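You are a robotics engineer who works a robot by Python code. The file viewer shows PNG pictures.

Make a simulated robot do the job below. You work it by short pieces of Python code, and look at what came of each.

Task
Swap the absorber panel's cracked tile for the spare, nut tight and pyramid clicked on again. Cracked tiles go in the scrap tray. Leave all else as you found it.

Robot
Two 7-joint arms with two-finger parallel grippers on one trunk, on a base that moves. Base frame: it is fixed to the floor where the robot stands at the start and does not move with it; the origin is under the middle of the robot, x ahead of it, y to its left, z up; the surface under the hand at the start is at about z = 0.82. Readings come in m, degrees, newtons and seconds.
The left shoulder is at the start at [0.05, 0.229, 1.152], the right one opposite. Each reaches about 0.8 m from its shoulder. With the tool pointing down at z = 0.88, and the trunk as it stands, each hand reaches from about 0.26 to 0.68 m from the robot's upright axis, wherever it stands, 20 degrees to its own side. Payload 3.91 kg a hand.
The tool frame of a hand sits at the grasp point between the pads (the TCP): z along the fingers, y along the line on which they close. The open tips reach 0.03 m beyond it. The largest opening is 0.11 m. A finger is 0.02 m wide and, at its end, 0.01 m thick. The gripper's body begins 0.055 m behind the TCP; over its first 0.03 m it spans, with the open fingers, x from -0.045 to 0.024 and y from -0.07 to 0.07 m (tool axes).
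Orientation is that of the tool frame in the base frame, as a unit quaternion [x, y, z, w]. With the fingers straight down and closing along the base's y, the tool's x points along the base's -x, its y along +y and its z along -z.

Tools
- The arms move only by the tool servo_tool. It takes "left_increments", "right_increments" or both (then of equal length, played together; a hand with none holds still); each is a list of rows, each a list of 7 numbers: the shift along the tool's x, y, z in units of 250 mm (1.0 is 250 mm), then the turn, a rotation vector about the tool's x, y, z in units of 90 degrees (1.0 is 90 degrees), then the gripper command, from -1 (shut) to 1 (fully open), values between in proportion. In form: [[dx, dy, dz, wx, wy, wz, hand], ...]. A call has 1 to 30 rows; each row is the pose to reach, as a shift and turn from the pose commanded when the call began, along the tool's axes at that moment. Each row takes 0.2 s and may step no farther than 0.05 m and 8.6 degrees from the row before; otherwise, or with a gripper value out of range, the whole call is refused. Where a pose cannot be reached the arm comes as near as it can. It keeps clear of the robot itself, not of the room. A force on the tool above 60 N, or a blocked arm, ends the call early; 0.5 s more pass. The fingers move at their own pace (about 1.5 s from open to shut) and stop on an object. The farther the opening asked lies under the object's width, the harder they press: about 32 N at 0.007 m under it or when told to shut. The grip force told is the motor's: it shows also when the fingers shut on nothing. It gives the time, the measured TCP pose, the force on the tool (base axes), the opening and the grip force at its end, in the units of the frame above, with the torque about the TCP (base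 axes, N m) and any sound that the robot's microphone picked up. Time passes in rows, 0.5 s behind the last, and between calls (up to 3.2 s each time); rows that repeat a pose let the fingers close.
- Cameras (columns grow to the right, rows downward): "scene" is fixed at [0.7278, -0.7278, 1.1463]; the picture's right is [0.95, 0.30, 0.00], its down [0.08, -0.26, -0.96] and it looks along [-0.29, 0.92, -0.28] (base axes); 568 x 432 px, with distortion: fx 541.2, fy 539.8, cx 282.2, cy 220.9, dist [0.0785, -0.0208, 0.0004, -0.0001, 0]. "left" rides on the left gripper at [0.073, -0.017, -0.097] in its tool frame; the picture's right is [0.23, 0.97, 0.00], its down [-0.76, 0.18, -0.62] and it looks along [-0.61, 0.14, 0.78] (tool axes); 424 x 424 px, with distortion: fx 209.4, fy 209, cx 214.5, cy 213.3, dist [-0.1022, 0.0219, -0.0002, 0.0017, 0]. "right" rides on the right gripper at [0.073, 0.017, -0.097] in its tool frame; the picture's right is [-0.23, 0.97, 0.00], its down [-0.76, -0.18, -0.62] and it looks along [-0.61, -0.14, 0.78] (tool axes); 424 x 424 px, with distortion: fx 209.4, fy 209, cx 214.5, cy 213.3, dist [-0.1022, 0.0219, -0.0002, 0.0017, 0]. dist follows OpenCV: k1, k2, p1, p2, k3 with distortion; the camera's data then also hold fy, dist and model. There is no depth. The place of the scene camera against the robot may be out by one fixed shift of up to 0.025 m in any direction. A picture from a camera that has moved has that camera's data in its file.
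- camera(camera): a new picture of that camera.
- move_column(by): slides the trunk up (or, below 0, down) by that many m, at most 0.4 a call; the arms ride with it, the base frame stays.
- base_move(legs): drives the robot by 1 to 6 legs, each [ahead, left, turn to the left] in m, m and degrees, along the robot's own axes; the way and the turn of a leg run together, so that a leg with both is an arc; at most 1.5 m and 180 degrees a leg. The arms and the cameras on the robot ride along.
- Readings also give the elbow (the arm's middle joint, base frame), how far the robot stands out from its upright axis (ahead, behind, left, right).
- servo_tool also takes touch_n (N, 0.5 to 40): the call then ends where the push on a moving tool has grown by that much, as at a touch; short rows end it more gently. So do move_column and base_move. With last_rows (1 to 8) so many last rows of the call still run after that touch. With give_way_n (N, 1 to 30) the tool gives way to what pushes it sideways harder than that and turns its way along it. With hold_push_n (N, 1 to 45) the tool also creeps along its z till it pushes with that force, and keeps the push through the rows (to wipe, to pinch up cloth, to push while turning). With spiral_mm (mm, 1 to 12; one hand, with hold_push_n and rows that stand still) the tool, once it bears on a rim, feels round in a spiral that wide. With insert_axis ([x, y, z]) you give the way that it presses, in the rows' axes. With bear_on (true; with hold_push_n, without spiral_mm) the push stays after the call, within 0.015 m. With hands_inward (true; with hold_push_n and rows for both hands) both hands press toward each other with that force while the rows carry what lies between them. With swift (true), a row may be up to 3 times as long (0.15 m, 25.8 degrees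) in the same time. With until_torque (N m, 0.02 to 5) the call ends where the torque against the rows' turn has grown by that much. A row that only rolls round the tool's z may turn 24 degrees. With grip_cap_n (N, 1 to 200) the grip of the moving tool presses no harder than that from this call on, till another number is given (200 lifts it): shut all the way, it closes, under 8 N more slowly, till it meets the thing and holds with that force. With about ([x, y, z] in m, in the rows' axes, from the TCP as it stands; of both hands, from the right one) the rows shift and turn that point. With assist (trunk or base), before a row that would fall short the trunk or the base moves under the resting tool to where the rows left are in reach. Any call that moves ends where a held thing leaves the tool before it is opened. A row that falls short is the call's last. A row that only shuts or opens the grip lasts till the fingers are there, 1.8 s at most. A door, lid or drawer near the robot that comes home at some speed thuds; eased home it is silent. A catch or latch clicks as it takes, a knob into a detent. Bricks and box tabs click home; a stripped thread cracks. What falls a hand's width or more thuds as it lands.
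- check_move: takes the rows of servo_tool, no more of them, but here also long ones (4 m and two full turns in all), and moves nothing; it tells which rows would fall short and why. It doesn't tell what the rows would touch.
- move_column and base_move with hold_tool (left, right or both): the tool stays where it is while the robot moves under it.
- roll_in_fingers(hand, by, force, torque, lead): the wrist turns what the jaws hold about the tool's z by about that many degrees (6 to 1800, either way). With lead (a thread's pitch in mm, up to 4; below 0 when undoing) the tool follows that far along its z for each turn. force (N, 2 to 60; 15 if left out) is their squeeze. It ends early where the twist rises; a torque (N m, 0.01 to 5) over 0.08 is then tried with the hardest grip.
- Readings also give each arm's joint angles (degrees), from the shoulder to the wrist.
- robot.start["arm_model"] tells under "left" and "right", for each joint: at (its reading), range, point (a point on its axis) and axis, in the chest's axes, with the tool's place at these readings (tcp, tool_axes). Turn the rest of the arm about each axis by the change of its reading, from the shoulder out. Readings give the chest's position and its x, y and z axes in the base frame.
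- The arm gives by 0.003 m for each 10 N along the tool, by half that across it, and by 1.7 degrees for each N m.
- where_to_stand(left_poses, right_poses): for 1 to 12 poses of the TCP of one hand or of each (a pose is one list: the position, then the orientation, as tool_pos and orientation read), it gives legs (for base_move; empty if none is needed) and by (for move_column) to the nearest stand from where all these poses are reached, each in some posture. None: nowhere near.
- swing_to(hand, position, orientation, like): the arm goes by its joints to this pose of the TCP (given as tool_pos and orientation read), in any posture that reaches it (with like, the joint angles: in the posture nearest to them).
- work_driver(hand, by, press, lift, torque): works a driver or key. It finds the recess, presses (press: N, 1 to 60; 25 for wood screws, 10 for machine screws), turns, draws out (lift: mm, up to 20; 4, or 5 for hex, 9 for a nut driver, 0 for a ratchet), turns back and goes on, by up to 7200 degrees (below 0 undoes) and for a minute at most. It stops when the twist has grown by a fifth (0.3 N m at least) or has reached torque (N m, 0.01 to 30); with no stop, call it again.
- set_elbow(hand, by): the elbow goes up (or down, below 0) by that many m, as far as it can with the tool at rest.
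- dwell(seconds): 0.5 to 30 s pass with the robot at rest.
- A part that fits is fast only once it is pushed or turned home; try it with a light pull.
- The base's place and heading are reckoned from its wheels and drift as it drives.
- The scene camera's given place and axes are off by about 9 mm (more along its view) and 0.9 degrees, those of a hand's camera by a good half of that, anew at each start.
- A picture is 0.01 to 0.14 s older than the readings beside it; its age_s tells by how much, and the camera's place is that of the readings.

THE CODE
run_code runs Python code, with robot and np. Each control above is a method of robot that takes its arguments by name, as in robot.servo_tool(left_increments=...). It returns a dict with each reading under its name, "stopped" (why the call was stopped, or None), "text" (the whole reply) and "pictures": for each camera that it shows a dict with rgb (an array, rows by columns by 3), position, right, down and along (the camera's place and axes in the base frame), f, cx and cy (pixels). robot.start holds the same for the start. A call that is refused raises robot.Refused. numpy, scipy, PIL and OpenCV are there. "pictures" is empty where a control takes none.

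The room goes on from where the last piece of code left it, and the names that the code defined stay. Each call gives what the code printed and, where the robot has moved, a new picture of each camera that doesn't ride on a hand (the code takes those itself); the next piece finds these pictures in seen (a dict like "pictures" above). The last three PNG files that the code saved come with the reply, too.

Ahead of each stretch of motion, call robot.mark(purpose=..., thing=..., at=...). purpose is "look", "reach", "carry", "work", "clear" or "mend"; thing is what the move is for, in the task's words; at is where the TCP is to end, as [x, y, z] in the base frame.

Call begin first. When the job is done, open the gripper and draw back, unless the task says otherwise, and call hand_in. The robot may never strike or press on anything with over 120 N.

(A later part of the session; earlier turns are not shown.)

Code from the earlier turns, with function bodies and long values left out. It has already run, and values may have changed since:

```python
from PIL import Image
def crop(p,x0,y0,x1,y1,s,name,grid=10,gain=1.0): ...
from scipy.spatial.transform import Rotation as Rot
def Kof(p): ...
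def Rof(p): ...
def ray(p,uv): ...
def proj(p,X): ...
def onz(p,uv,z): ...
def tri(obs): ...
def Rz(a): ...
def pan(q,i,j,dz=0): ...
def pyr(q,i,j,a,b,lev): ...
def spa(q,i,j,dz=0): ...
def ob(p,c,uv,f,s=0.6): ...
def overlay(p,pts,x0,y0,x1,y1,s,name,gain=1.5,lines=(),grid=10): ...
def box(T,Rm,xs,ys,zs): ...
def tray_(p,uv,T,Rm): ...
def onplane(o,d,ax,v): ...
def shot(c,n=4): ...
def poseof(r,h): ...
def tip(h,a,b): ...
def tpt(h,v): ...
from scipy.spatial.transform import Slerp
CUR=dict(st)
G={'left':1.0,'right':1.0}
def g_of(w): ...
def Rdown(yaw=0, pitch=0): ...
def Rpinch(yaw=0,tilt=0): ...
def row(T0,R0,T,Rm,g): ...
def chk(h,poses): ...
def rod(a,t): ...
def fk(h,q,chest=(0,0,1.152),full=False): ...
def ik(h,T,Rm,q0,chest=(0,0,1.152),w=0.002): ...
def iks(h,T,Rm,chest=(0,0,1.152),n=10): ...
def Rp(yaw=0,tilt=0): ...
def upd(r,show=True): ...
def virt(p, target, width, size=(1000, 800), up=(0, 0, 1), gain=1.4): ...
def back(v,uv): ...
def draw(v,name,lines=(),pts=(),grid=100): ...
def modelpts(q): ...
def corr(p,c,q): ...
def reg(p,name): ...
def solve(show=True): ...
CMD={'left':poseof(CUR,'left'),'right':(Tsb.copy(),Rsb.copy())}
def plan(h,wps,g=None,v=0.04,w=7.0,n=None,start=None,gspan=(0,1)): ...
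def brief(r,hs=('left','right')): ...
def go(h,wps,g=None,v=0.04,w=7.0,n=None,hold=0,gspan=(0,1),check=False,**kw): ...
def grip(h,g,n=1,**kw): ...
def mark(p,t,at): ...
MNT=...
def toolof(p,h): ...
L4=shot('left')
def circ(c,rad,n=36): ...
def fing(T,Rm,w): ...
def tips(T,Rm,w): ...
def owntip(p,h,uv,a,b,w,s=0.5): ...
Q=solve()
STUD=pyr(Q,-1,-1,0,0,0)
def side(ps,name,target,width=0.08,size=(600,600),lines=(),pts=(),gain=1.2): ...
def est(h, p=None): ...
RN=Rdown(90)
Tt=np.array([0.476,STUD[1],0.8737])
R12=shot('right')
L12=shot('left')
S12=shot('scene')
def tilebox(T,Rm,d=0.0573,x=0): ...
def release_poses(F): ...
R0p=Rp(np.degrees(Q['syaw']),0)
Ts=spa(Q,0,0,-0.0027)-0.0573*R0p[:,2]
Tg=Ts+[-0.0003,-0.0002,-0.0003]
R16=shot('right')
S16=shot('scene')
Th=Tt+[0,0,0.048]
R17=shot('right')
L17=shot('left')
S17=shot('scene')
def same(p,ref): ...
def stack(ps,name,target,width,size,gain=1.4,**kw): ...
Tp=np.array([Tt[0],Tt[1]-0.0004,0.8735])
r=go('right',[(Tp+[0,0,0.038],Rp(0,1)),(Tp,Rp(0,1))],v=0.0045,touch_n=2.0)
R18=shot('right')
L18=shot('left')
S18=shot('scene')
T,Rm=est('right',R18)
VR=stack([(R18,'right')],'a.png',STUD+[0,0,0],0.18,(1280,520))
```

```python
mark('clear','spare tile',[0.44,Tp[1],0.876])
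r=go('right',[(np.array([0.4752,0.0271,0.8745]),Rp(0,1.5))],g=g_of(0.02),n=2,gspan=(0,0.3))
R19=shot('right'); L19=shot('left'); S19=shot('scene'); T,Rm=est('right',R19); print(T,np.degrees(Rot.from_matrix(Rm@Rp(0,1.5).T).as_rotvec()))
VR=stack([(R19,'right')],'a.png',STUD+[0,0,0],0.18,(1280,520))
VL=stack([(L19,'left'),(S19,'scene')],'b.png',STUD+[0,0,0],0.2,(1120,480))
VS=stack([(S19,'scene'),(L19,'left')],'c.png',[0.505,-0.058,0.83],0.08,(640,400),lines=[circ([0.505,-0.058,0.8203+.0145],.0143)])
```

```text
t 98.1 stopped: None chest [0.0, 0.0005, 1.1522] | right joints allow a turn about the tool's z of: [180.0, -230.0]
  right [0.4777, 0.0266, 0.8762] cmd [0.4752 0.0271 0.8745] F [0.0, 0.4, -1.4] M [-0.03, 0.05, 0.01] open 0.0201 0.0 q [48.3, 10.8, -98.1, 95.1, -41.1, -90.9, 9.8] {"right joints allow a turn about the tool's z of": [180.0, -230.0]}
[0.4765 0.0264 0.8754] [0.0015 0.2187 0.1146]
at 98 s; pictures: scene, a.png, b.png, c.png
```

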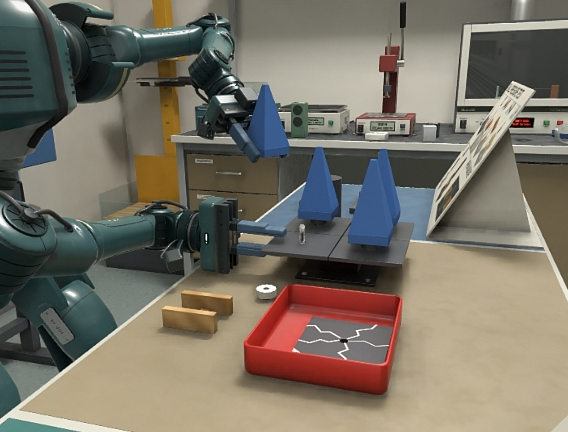

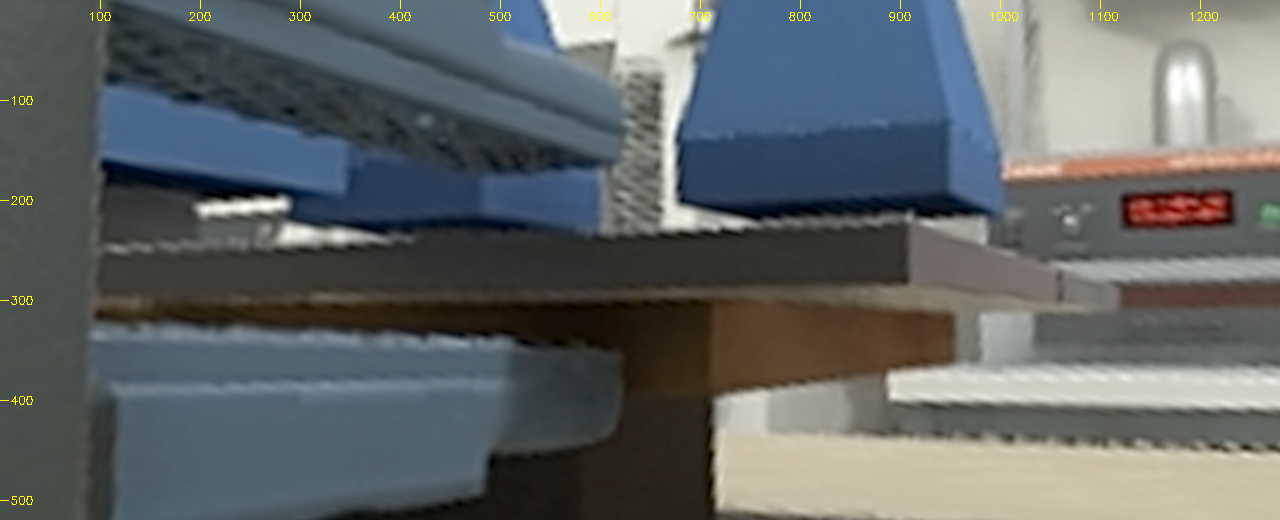

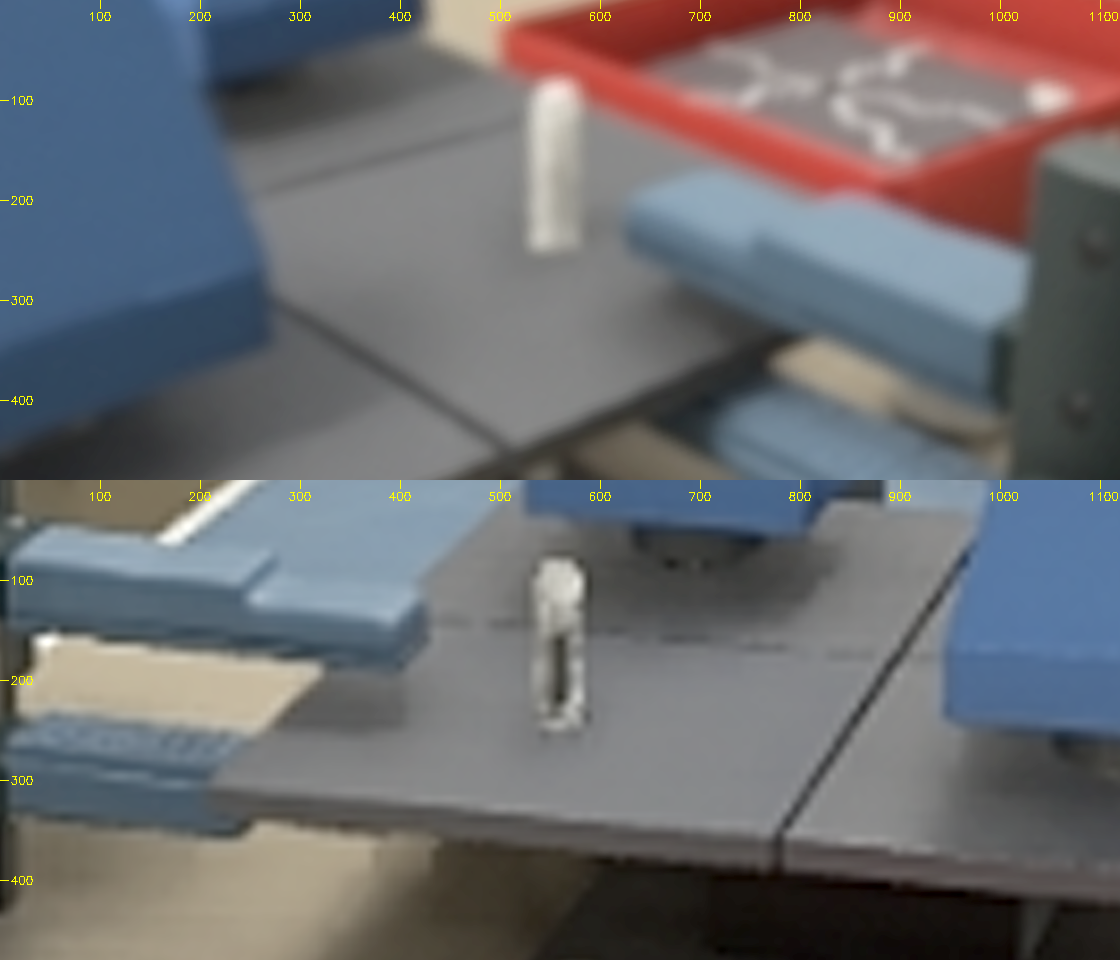

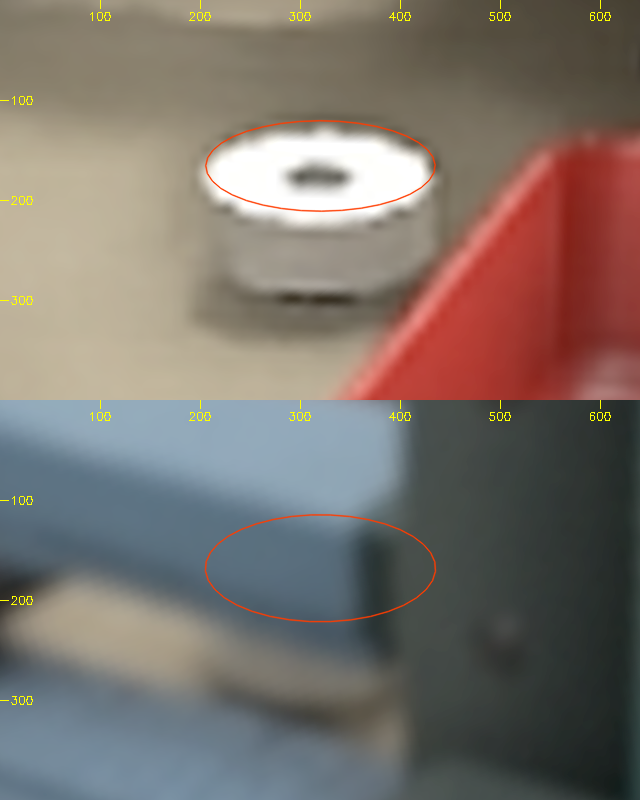

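```python
Tc=CMD['right'][0]
mark('clear','spare tile',[0.438,Tc[1],0.876])
wps=[((0.44,Tc[1],0.8755),Rp(0,2.5)),((0.425,0.012,0.90),Rp(0,16)),((0.45,-0.035,0.915),Rp(0,50)),((0.505,-0.0585,0.885),RN)]
rows,end,g1=plan('right',wps,g=g_of(0.042),v=0.025,gspan=(0.25,0.8))
T0_,R0_=CMD['right']
for rw in rows[:5]: print(T0_+R0_@np.array(rw[:3])*.25,np.linalg.norm(rw[3:6])*90,rw[6])
mark('reach','nut',[0.505,-0.0585,0.854])
r=go('right',wps,g=g_of(0.042),v=0.025,gspan=(0.25,0.8),check=True)
R20=shot('right'); L20=shot('left'); S20=shot('scene'); T,Rm=est('right',R20); print(T,toolof(R20,'right')[0],np.degrees(Rot.from_matrix(Rm@RN.T).as_rotvec()))
def atpose(p,h,T,Rm):
    d=dict(p); d['position']=T+Rm@MNT[h][0]; d['right'],d['down'],d['along']=MNT[h][1]@Rm.T; return d
VR=virt(corr(atpose(R20,'right',*CMD['right']),'right',Q),[0.505,-0.0585,0.8337],0.08,(800,700),gain=0.9); draw(VR,'a.png',lines=[circ([0.505,-0.0585,0.8337],.0143),circ([0.505,-0.0585,0.8337],.0042)])
VS=stack([(S20,'scene'),(L20,'left')],'c.png',[0.505,-0.058,0.84],0.08,(640,400),lines=[circ([0.505,-0.0585,0.8337],.0143)])
```

```text
[0.4598 0.0271 0.8746] 0.3526521617153622 -0.6363636363636364
[0.439  0.027  0.8757] 1.571449579856992 -0.6363636363636364
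[0.4286 0.0205 0.8887] 8.52573361346843 -0.6363636363636364
[0.425  0.0108 0.9008] 15.480017647079869 -0.6363636363636364
[0.4271 0.001  0.9057] 22.434301680691316 -0.5844155844155844
t 101.7 stopped: None chest [0.0002, -0.0005, 1.1538] | right joints allow a turn about the tool's z of: [210.0, -140.0]
  right [0.5056, -0.0592, 0.8856] cmd [ 0.505  -0.0585  0.885 ] F [-0.6, 0.0, 0.3] M [0.01, 0.02, -0.03] open 0.0405 0.0 q [60.6, 13.6, -59.6, 79.8, 56.9, -104.9, -35.8] {"right joints allow a turn about the tool's z of": [210.0, -140.0]}
[ 0.5054 -0.0592  0.8863] [ 0.5047 -0.0596  0.8856] [-0.081   0.2431 -0.1621]
at 102 s; pictures: scene, a.png, c.png
```

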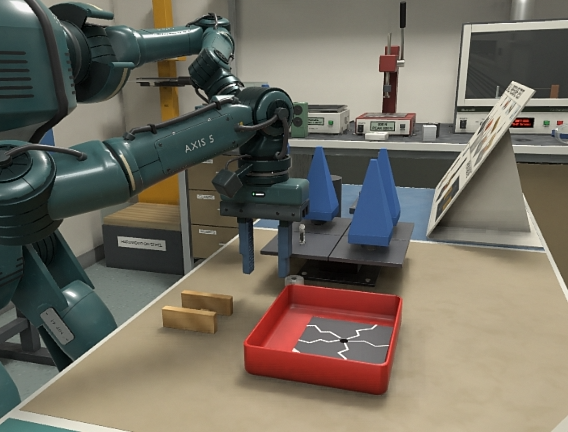

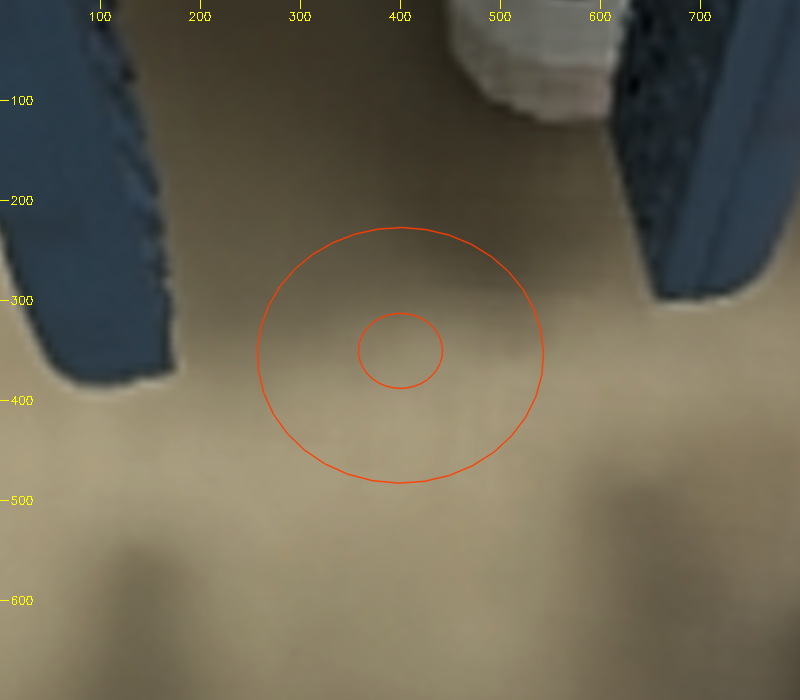

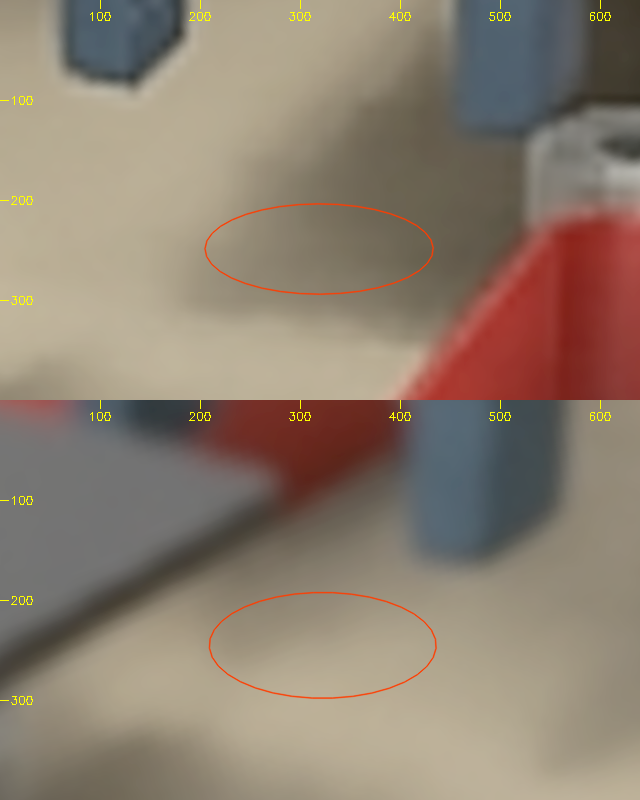

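```python
Sc=corr(S20,'scene',Q)
Xn=onz(Sc,(294,278.5),0.8337); print(Xn)
R20c=corr(R20,'right',Q)
VR=virt(R20c,Xn,0.12,(900,800),gain=1.5); draw(VR,'a.png')
VS=virt(Sc,Xn,0.1,(900,600),gain=1.5); draw(VS,'b.png')
crop(L20,0,0,424,300,3,'c.png',grid=20,gain=1.3)
for rw in rows: print(T0_+R0_@np.array(rw[:3])*.25,np.linalg.norm(rw[3:6])*90,rw[6])
print(r['text'])
```

```text
[ 0.5332 -0.015   0.8337]
[0.4598 0.0271 0.8746] 0.3526521617153622 -0.6363636363636364
[0.439  0.027  0.8757] 1.571449579856992 -0.6363636363636364
[0.4286 0.0205 0.8887] 8.52573361346843 -0.6363636363636364
[0.425  0.0108 0.9008] 15.480017647079869 -0.6363636363636364
[0.4271 0.001  0.9057] 22.434301680691316 -0.5844155844155844
[ 0.4317 -0.0098  0.9098] 29.388585714302746 -0.5324675324675324
[ 0.4379 -0.0205  0.9128] 36.342869747914186 -0.48051948051948046
[ 0.4449 -0.0297  0.9146] 43.29715378152563 -0.4285714285714286
[ 0.4517 -0.0365  0.9149] 50.25143781513706 -0.37662337662337664
[ 0.4592 -0.0421  0.9134] 57.205721848748524 -0.3246753246753246
[ 0.4678 -0.0472  0.91  ] 64.16000588235995 -0.2727272727272727
[ 0.4774 -0.0517  0.9048] 71.1142899159714 -0.23636363636363633
[ 0.4878 -0.0553  0.898 ] 78.06857394958286 -0.23636363636363633
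[ 0.4991 -0.0578  0.8897] 85.02285798319429 -0.23636363636363633
[ 0.505  -0.0585  0.885 ] 88.50000000000003 -0.23636363636363633
clock: 101.7
left_tool_pos: [0.4243, 0.1631, 1.0006]
left_orientation: [0.235, 0.875, -0.11, 0.409]
left_force: [-0.3, -0.1, 0.3]
left_torque: [0.0, -0.01, -0.02]
left_opening: 0.0551
left_finger_force: 30.9
left_joint angles: [110.9, 66.3, -119.9, 139.2, -138.2, 44.8, -115.0]
left_elbow: [0.1834, 0.5095, 1.1924]
right_tool_pos: [0.5056, -0.0592, 0.8856]
right_orientation: [-0.706, 0.708, 0.001, -0.002]
right_force: [-0.6, 0.0, 0.3]
right_torque: [0.01, 0.02, -0.03]
right_opening: 0.0405
right_finger_force: 0.0
right_joint angles: [60.6, 13.6, -59.6, 79.8, 56.9, -104.9, -35.8]
right_elbow: [0.325, -0.283, 1.0108]
right joints allow a turn about the tool's z of: [210.0, -140.0]
trunk travel left (down, up): [-0.373, 0.13]
robot x, y, heading: [-0.0033, 0.0023, 0.0]
stands out: [0.562, 0.295, 0.57, 0.357]
chest position: [0.0002, -0.0005, 1.1538]
chest axes: [[1.0, 0.0, 0.0001], [0.0, 1.0, 0.0], [-0.0001, 0.0, 1.0]]
at 102 s; pictures: a.png, b.png, c.png
```

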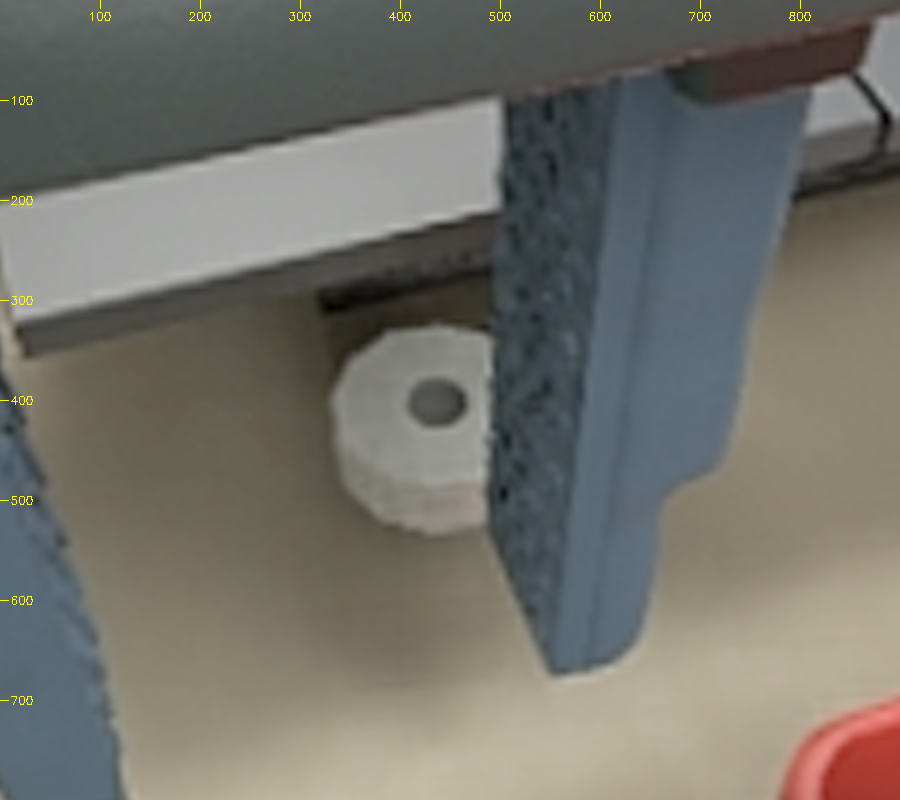

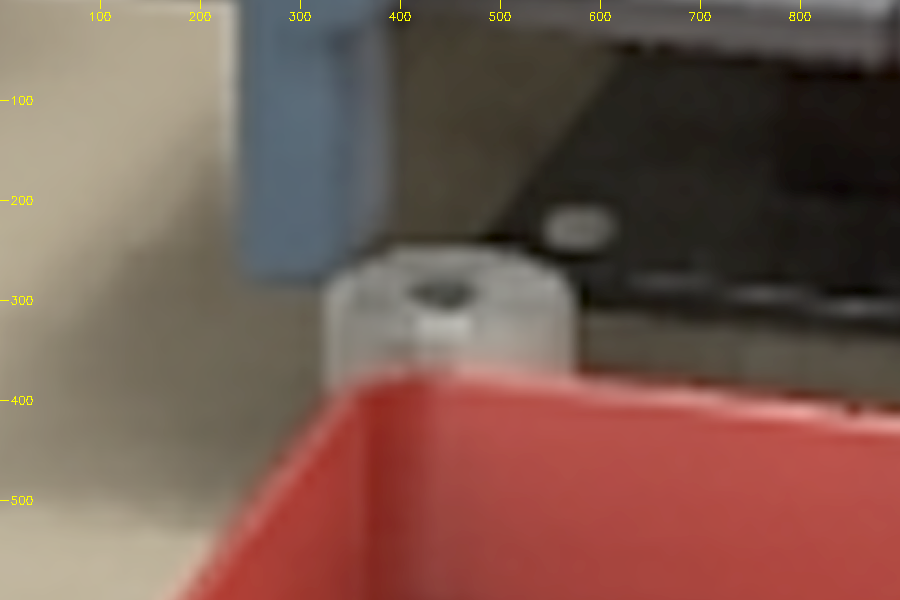

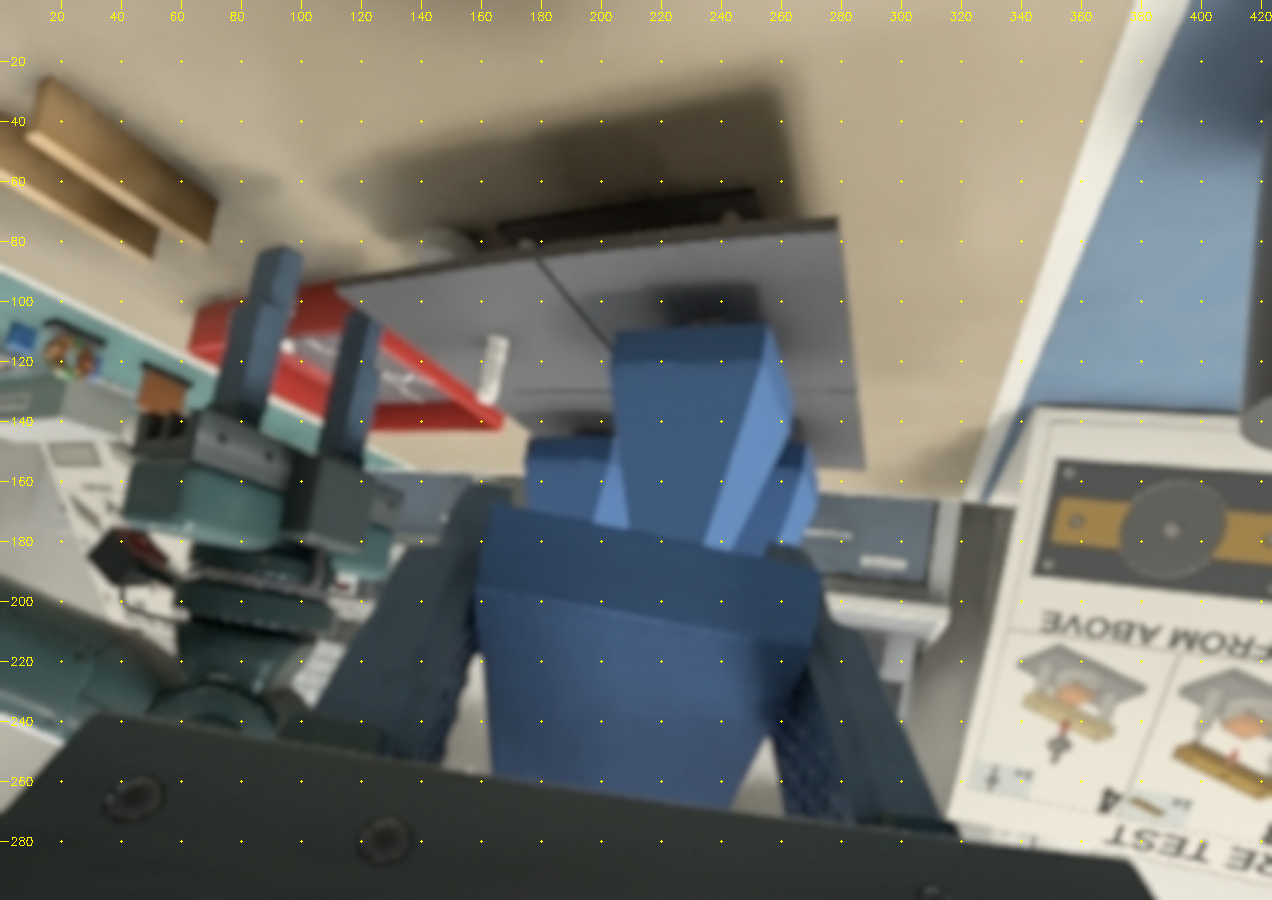

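```python
Xn,e=tri([(VR,(437,402)),(VS,(446,293))]); print(Xn,e,onz(VR,(437,402),0.8337))
Xn=onz(VR,(437,402),0.8337)
Rl=Rdown(90,38); print(Rl[:,2])
tipg=np.array([Xn[0],Xn[1]+0.002,0.8275]); Tl=tipg-0.03*Rl[:,2]; pre=Tl+[0,-0.022,0.018]
mark('mend','nut',Tl)
r=go('right',[(pre,Rl)],v=0.008,w=4.5,check=True,touch_n=5)
R21=shot('right'); S21=shot('scene'); T,Rm=est('right',R21); print(T,toolof(R21,'right')[0],np.degrees(Rot.from_matrix(Rm@Rl.T).as_rotvec()))
VR=virt(corr(atpose(R21,'right',T,Rl),'right',Q),Xn,0.13,(1000,900),gain=1.5); draw(VR,'a.png',lines=[circ(Xn,.0143),circ(Xn,.0042)],pts=tips(T,Rl,0.0423)+modelpts(Q)[:9])
VS=virt(corr(S21,'scene',Q),Xn+[0,0,.03],0.25,(900,600),gain=1.5); draw(VS,'b.png')
```

```text
[ 0.532  -0.0143  0.8337] [np.float64(0.6), np.float64(0.6)] [ 0.5314 -0.0148  0.8337]
[ 0.      0.6157 -0.788 ]
t 104.2 stopped: None chest [0.0003, -0.0005, 1.1538] | right joints allow a turn about the tool's z of: [250.0, -110.0]
  right [0.5327, -0.0529, 0.8683] cmd [ 0.5314 -0.0533  0.8691] F [0.0, -0.1, 0.3] M [-0.01, 0.01, 0.02] open 0.0405 0.0 q [47.3, 19.3, -41.5, 76.1, 73.8, -82.3, -55.2] {"right joints allow a turn about the tool's z of": [250.0, -110.0]}
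[ 0.5326 -0.0534  0.8686] [ 0.5321 -0.0534  0.8677] [-0.1047  0.2563  0.0025]
at 104 s; pictures: scene, a.png, b.png
```

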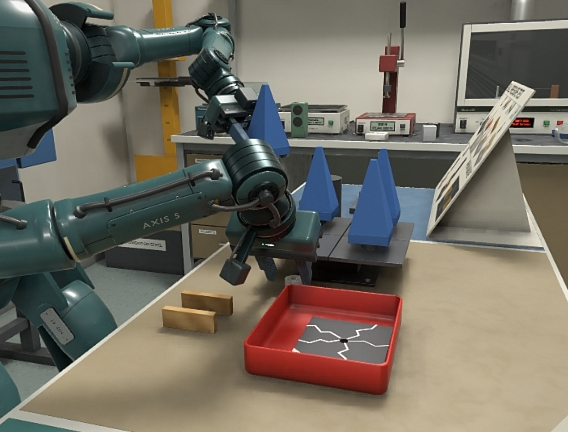

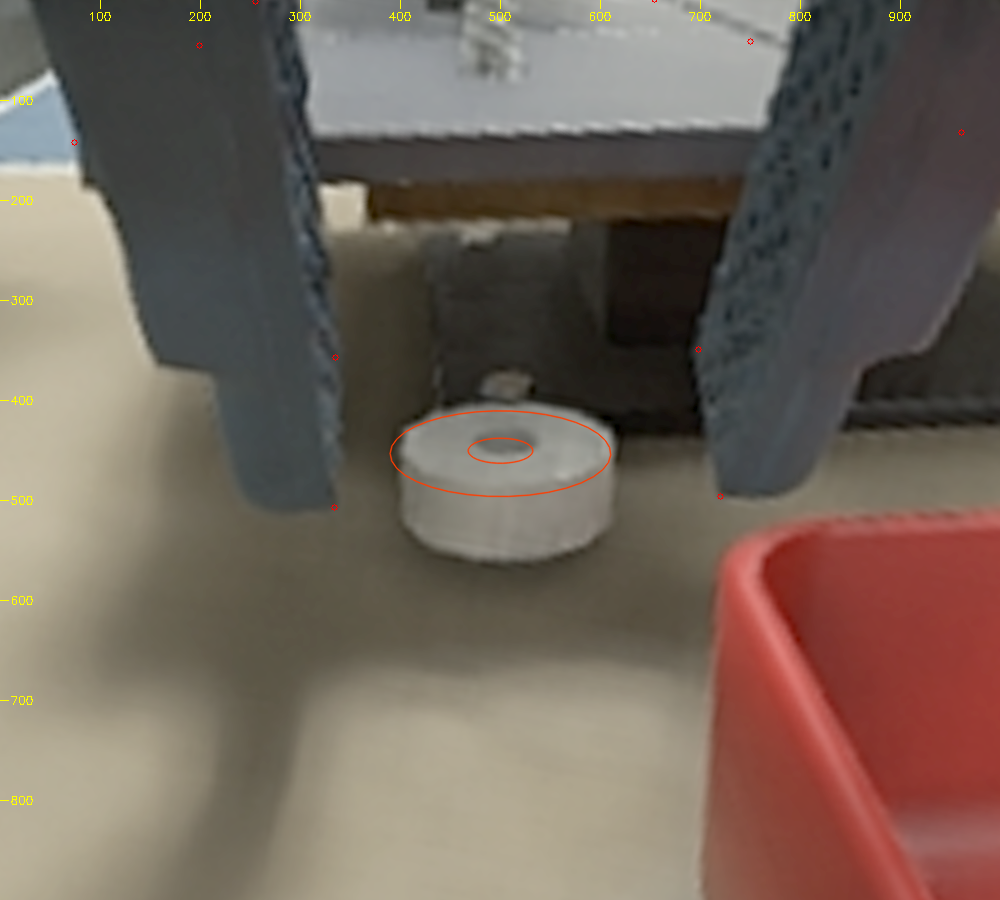

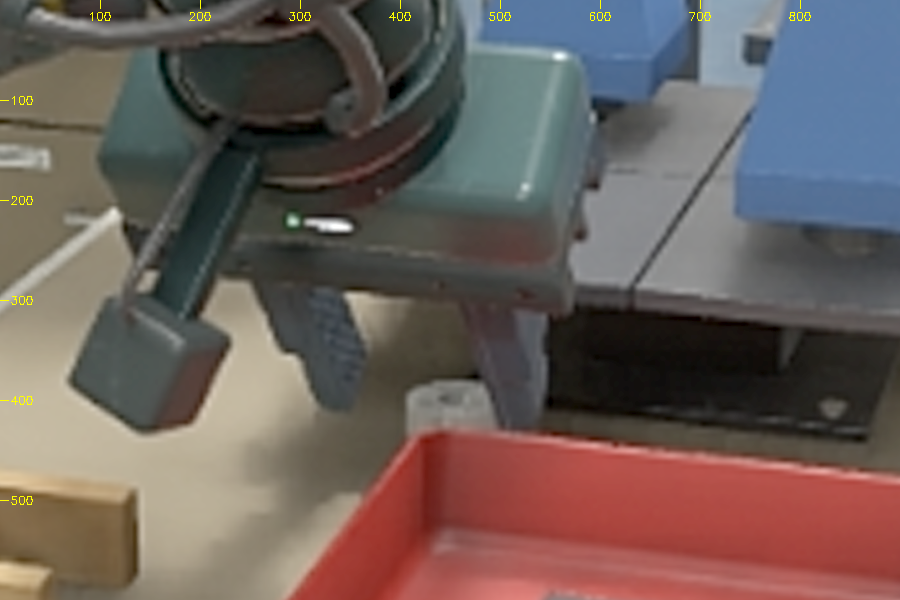

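```python
V20=virt(R20c,onz(Sc,(294,278.5),0.8337),0.12,(900,800))
Xn,e=tri([(V20,(437,402)),(VR,(506,442))]); print(Xn,e)
assert np.linalg.norm(Xn-[0.532,-0.0145,0.834])<0.003
tipg=np.array([Xn[0]-0.0003,Xn[1]+0.002,0.8282]); Tl=tipg-0.03*Rl[:,2]
mark('mend','nut',Tl)
r=go('right',[(Tl,Rl)],v=0.006,touch_n=4)
assert r['stopped'] is None
r=grip('right',-1,grip_cap_n=20)
R22=shot('right'); T,Rm=est('right',R22); print(T,toolof(R22,'right')[0],np.degrees(Rot.from_matrix(Rm@Rl.T).as_rotvec()))
VR=virt(corr(atpose(R22,'right',T,Rl),'right',Q),Xn,0.13,(1000,900),gain=1.5); draw(VR,'a.png',lines=[circ(Xn,.0143),circ(Xn,.0042)])
```

```text
[ 0.5316 -0.0157  0.835 ] [np.float64(0.5), np.float64(0.5)]
t 105.8 stopped: None chest [0.0003, -0.0004, 1.1538] | right joints allow a turn about the tool's z of: [250.0, -110.0]
  right [0.5331, -0.0332, 0.8505] cmd [ 0.5313 -0.0322  0.8518] F [-0.7, 1.2, 0.5] M [0.0, -0.02, -0.01] open 0.0405 0.0 q [46.9, 16.5, -43.1, 73.6, 71.8, -80.0, -55.4] {"right joints allow a turn about the tool's z of": [250.0, -110.0]}
t 106.7 stopped: None chest [0.0003, -0.0005, 1.1538] | right joints allow a turn about the tool's z of: [250.0, -110.0]
  right [0.5331, -0.0333, 0.8504] cmd [ 0.5313 -0.0322  0.8518] F [-0.2, -1.0, -0.6] M [0.0, -0.01, 0.01] open 0.0263 17.6 q [46.9, 16.4, -43.1, 73.6, 71.8, -80.0, -55.4] {'right_mean force': [-0.3, 0.2, 0.29], "right joints allow a turn about the tool's z of": [250.0, -110.0]}
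[ 0.5325 -0.0328  0.8515] [ 0.5317 -0.0329  0.8509] [-0.3872  0.3328  0.0289]
at 107 s; pictures: scene, a.png
```

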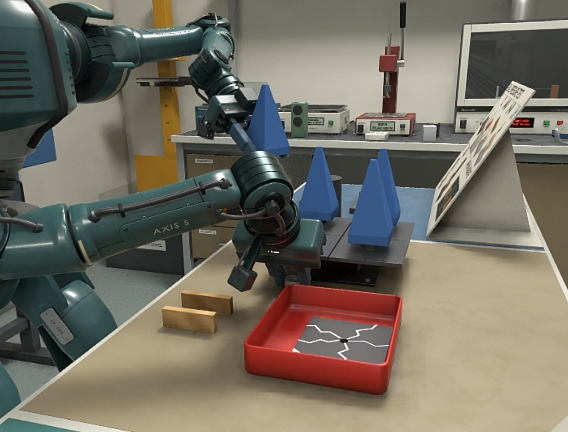

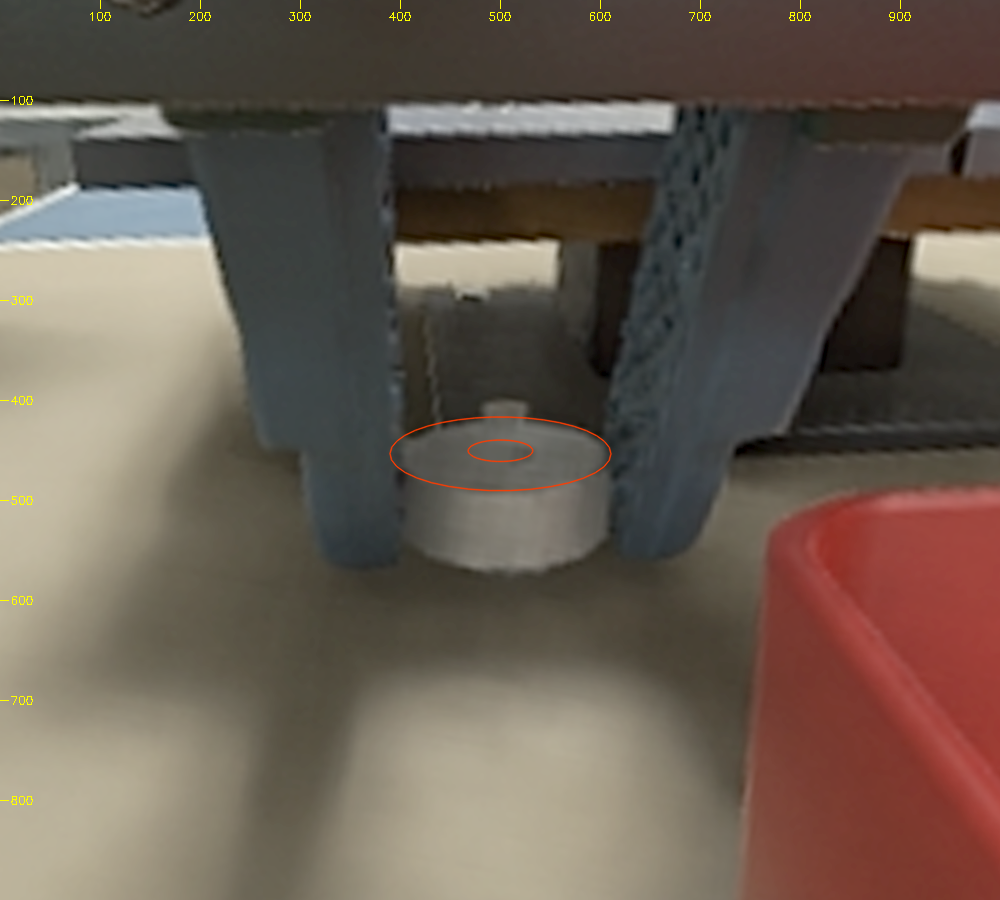

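```python
Thov=np.array([STUD[0]-0.0003,STUD[1]-0.0173,0.9405])
mark('carry','nut',Thov+[0,0,-0.029])
r=go('right',[((0.532,-0.062,0.868),Rl),((0.532,-0.063,0.916),Rl),((0.533,-0.03,0.944),Rl),(Thov,Rl)],v=0.018,check=True)
R23=shot('right'); L23=shot('left'); S23=shot('scene'); T,Rm=est('right',R23); print(T,toolof(R23,'right')[0],np.degrees(Rot.from_matrix(Rm@Rl.T).as_rotvec()))
zt=T[2]-0.0173
ln=[circ([STUD[0],STUD[1],zt],.0143),[STUD,STUD+[0,0,.06]]]
VR=virt(corr(atpose(R23,'right',T,Rl),'right',Q),STUD+[0,0,.03],0.08,(800,800),gain=1.3); draw(VR,'a.png',lines=ln)
VL=virt(corr(same(L23,L4),'left',Q),STUD+[0,0,.03],0.08,(800,800),gain=1.3); draw(VL,'b.png',lines=ln)
VS=virt(corr(S23,'scene',Q),STUD+[0,0,.03],0.08,(800,800),gain=1.3); draw(VS,'c.png',lines=ln)
```

```text
t 109.4 stopped: None chest [0.0003, -0.0005, 1.1538] | right joints allow a turn about the tool's z of: [230.0, -130.0]
  right [0.5345, 0.0094, 0.9416] cmd [0.533  0.0105 0.9405] F [-0.3, -0.2, 0.1] M [-0.02, -0.01, -0.01] open 0.0263 17.4 q [55.4, 11.9, -43.0, 76.6, 72.2, -86.3, -44.6] {"right joints allow a turn about the tool's z of": [230.0, -130.0]}
[0.5339 0.0093 0.9411] [0.533  0.0094 0.9397] [-0.2843  0.2827 -0.0741]
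at 109 s; pictures: scene, a.png, b.png, c.png
```

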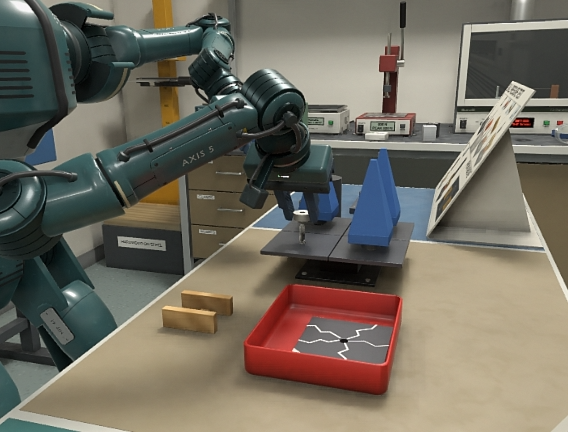

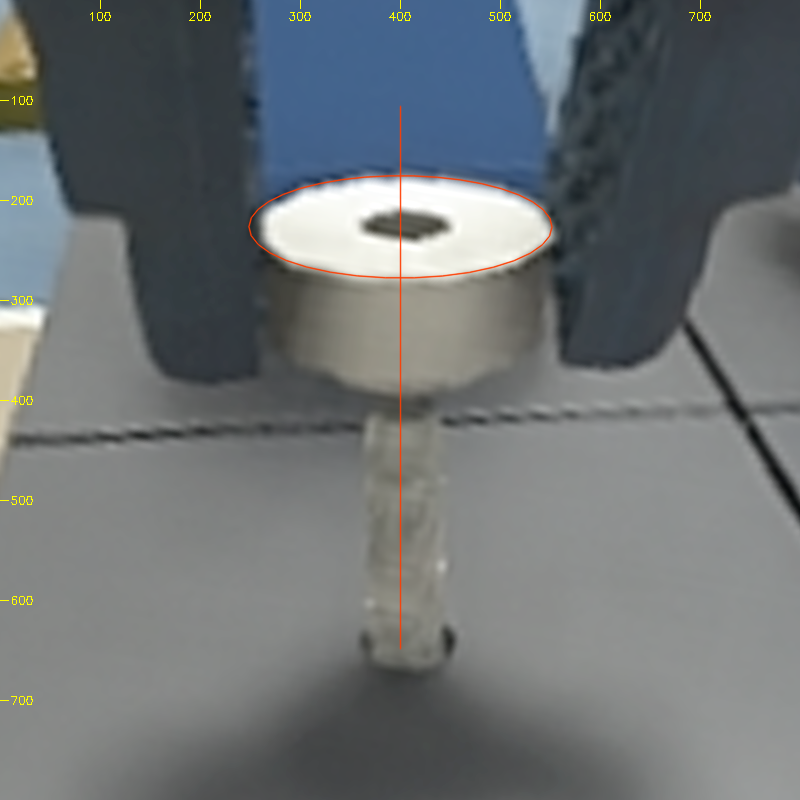

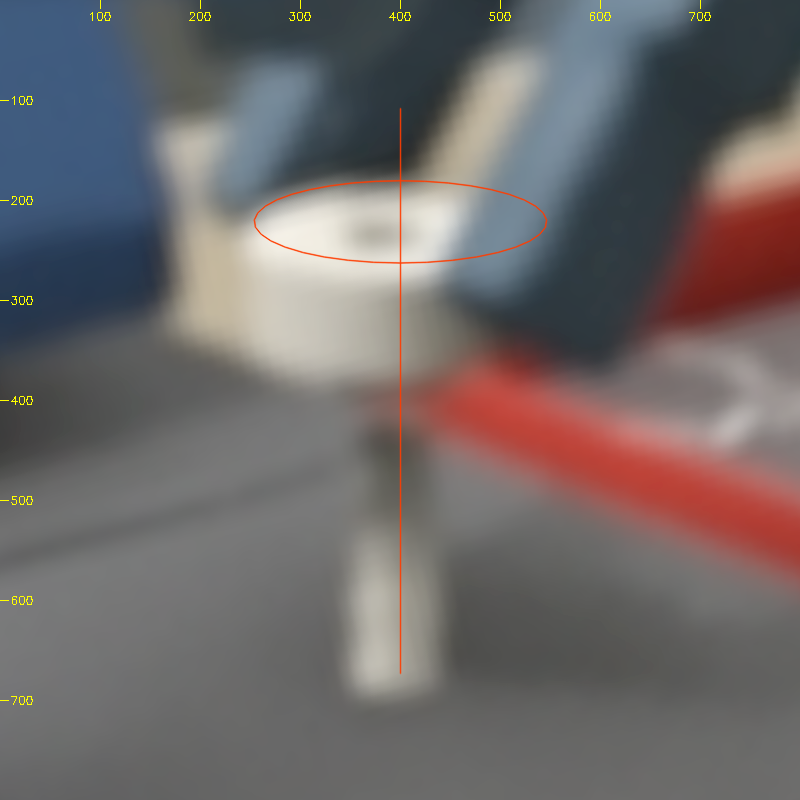

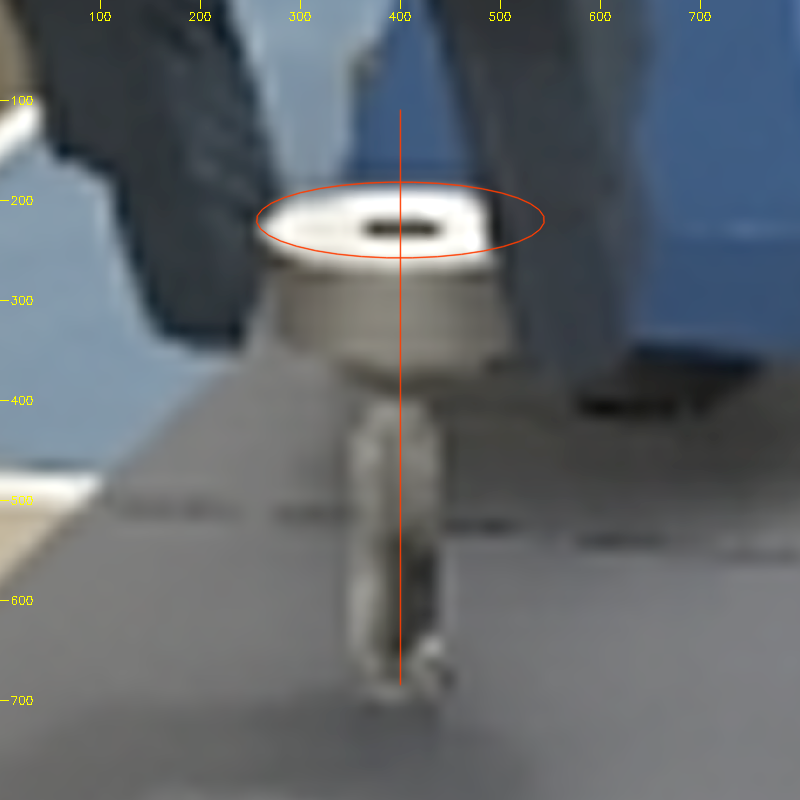

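```python
Ta=Thov+[-0.0001,-0.0019,0]
mark('carry','nut',Ta+[0,0,-0.029])
T0_,R0_=CMD['right']
zs=[-0.001,-0.003,-0.005,-0.007,-0.010,-0.014,-0.018,-0.022,-0.025,-0.028,-0.030,-0.032]
r=robot.servo_tool(right_increments=[row(T0_,R0_,Ta+[0,0,z],Rl,-1) for z in zs],touch_n=2.5); CUR.update(r)
CMD['right']=(Ta+[0,0,zs[-1]],Rl); brief(r,('right',))
R24=shot('right'); L24=shot('left'); S24=shot('scene'); T,Rm=est('right',R24); print(T,toolof(R24,'right')[0],np.degrees(Rot.from_matrix(Rm@Rl.T).as_rotvec()))
if r['stopped']: CMD['right']=(np.array([Ta[0],Ta[1],T[2]-0.0005]),Rl)
ln=[circ(STUD+[0,0,.0145],.0143),[STUD,STUD+[0,0,.06]]]
side([(atpose(R24,'right',T,Rl),'right'),(same(L24,L4),'left'),(S24,'scene')],'a.png',STUD+[0,0,.02],lines=ln,size=(520,560))
```

```text
t 112.4 stopped: stopped in row 12 (right hand): the force on the tool changed by as much as was asked; the commanded pose now lies on the row's line, as far along as the tool got chest [0.0002, -0.0005, 1.1538] | right joints allow a turn about the tool's z of: [240.0, -120.0] | stopped in row 12 (right hand): the force on the tool changed by as much as was asked; the commanded pose now lies on the row's line, as far along as the tool got
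  right [0.5342, 0.0094, 0.9118] cmd [0.5329 0.0086 0.9085] F [0.4, 0.1, 0.3] M [0.02, -0.03, -0.02] open 0.0263 17.6 q [52.8, 12.0, -43.7, 75.3, 71.1, -83.7, -47.2] {"right joints allow a turn about the tool's z of": [240.0, -120.0]}
[0.5335 0.009  0.912 ] [0.5324 0.0091 0.9112] [-0.3105  0.2561  0.0025]
at 112 s; pictures: scene, a.png
```

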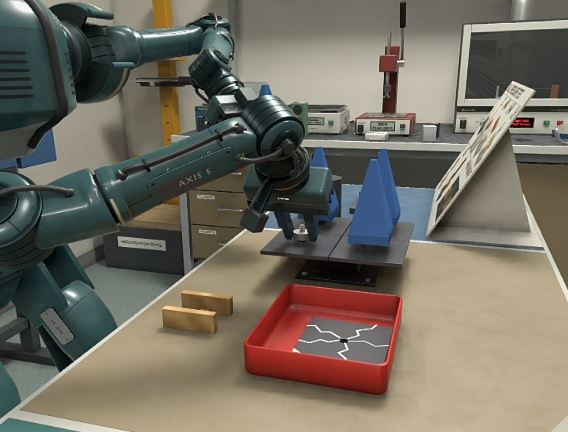

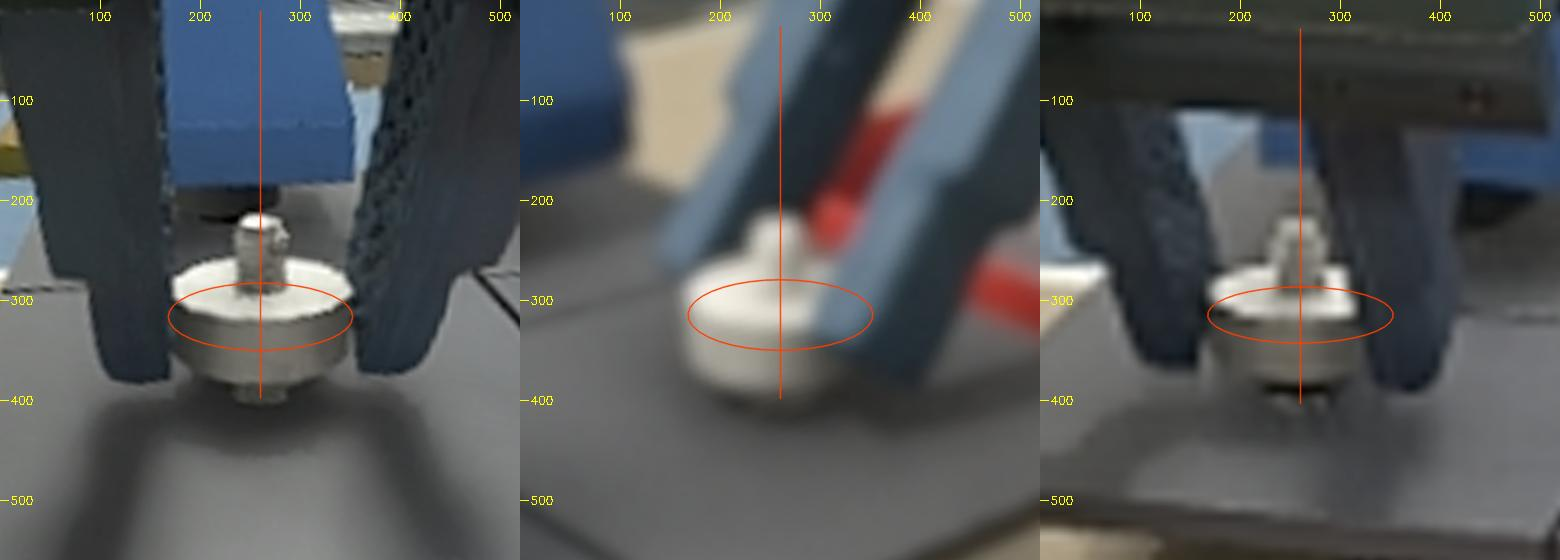

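```python
Rs_=Rdown(120); Tsn=np.array([0.5330,0.0280,0.9145])
mark('reach','nut',Tsn)
T0_,R0_=CMD['right']; e0=T0_+0.03*R0_[:,2]; e1=Tsn+0.03*Rs_[:,2]
fR=Slerp([0,1],Rot.from_matrix([R0_,Rs_])); N=11
wt=np.ones(N); wt[0]=wt[-1]=.5; us=np.minimum(np.cumsum(wt)/wt.sum(),1)
rows=[[0,0,0,0,0,0,g_of(0.04)]]+[row(T0_,R0_,e0+(e1-e0)*u**2-0.03*fR(u).as_matrix()[:,2],fR(u).as_matrix(),g_of(0.04)) for u in us]
t=robot.check_move(right_increments=rows)['text']; print(t); assert 'every row' in t
r=robot.servo_tool(right_increments=rows,grip_cap_n=200); CUR.update(r); G['right']=g_of(0.04); CMD['right']=(Tsn,Rs_); brief(r,('right',))
R25=shot('right'); L25=shot('left'); S25=shot('scene'); T,Rm=est('right',R25); print(T,toolof(R25,'right')[0],np.degrees(Rot.from_matrix(Rm@Rs_.T).as_rotvec()))
ln=[circ(STUD+[0,0,.0185],.0143)]
side([(atpose(R25,'right',T,Rs_),'right'),(same(L25,L4),'left'),(S25,'scene')],'a.png',STUD+[0,0,.02],lines=ln,size=(520,560),pts=tips(T,Rs_,0.042))
```

```text
every row is in reach
t 115.4 stopped: None chest [0.0003, -0.0005, 1.1538] | right joints allow a turn about the tool's z of: [260.0, -110.0]
  right [0.5348, 0.0274, 0.9151] cmd [0.533  0.028  0.9145] F [0.0, -0.1, -0.3] M [0.02, -0.01, 0.02] open 0.041 0.0 q [70.9, -2.0, -64.5, 58.5, 60.1, -101.0, -66.7] {"right joints allow a turn about the tool's z of": [260.0, -110.0]}
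[0.5346 0.0273 0.9153] [0.5342 0.0278 0.9144] [-0.1258  0.4696 -0.0015]
at 115 s; pictures: scene, a.png
```

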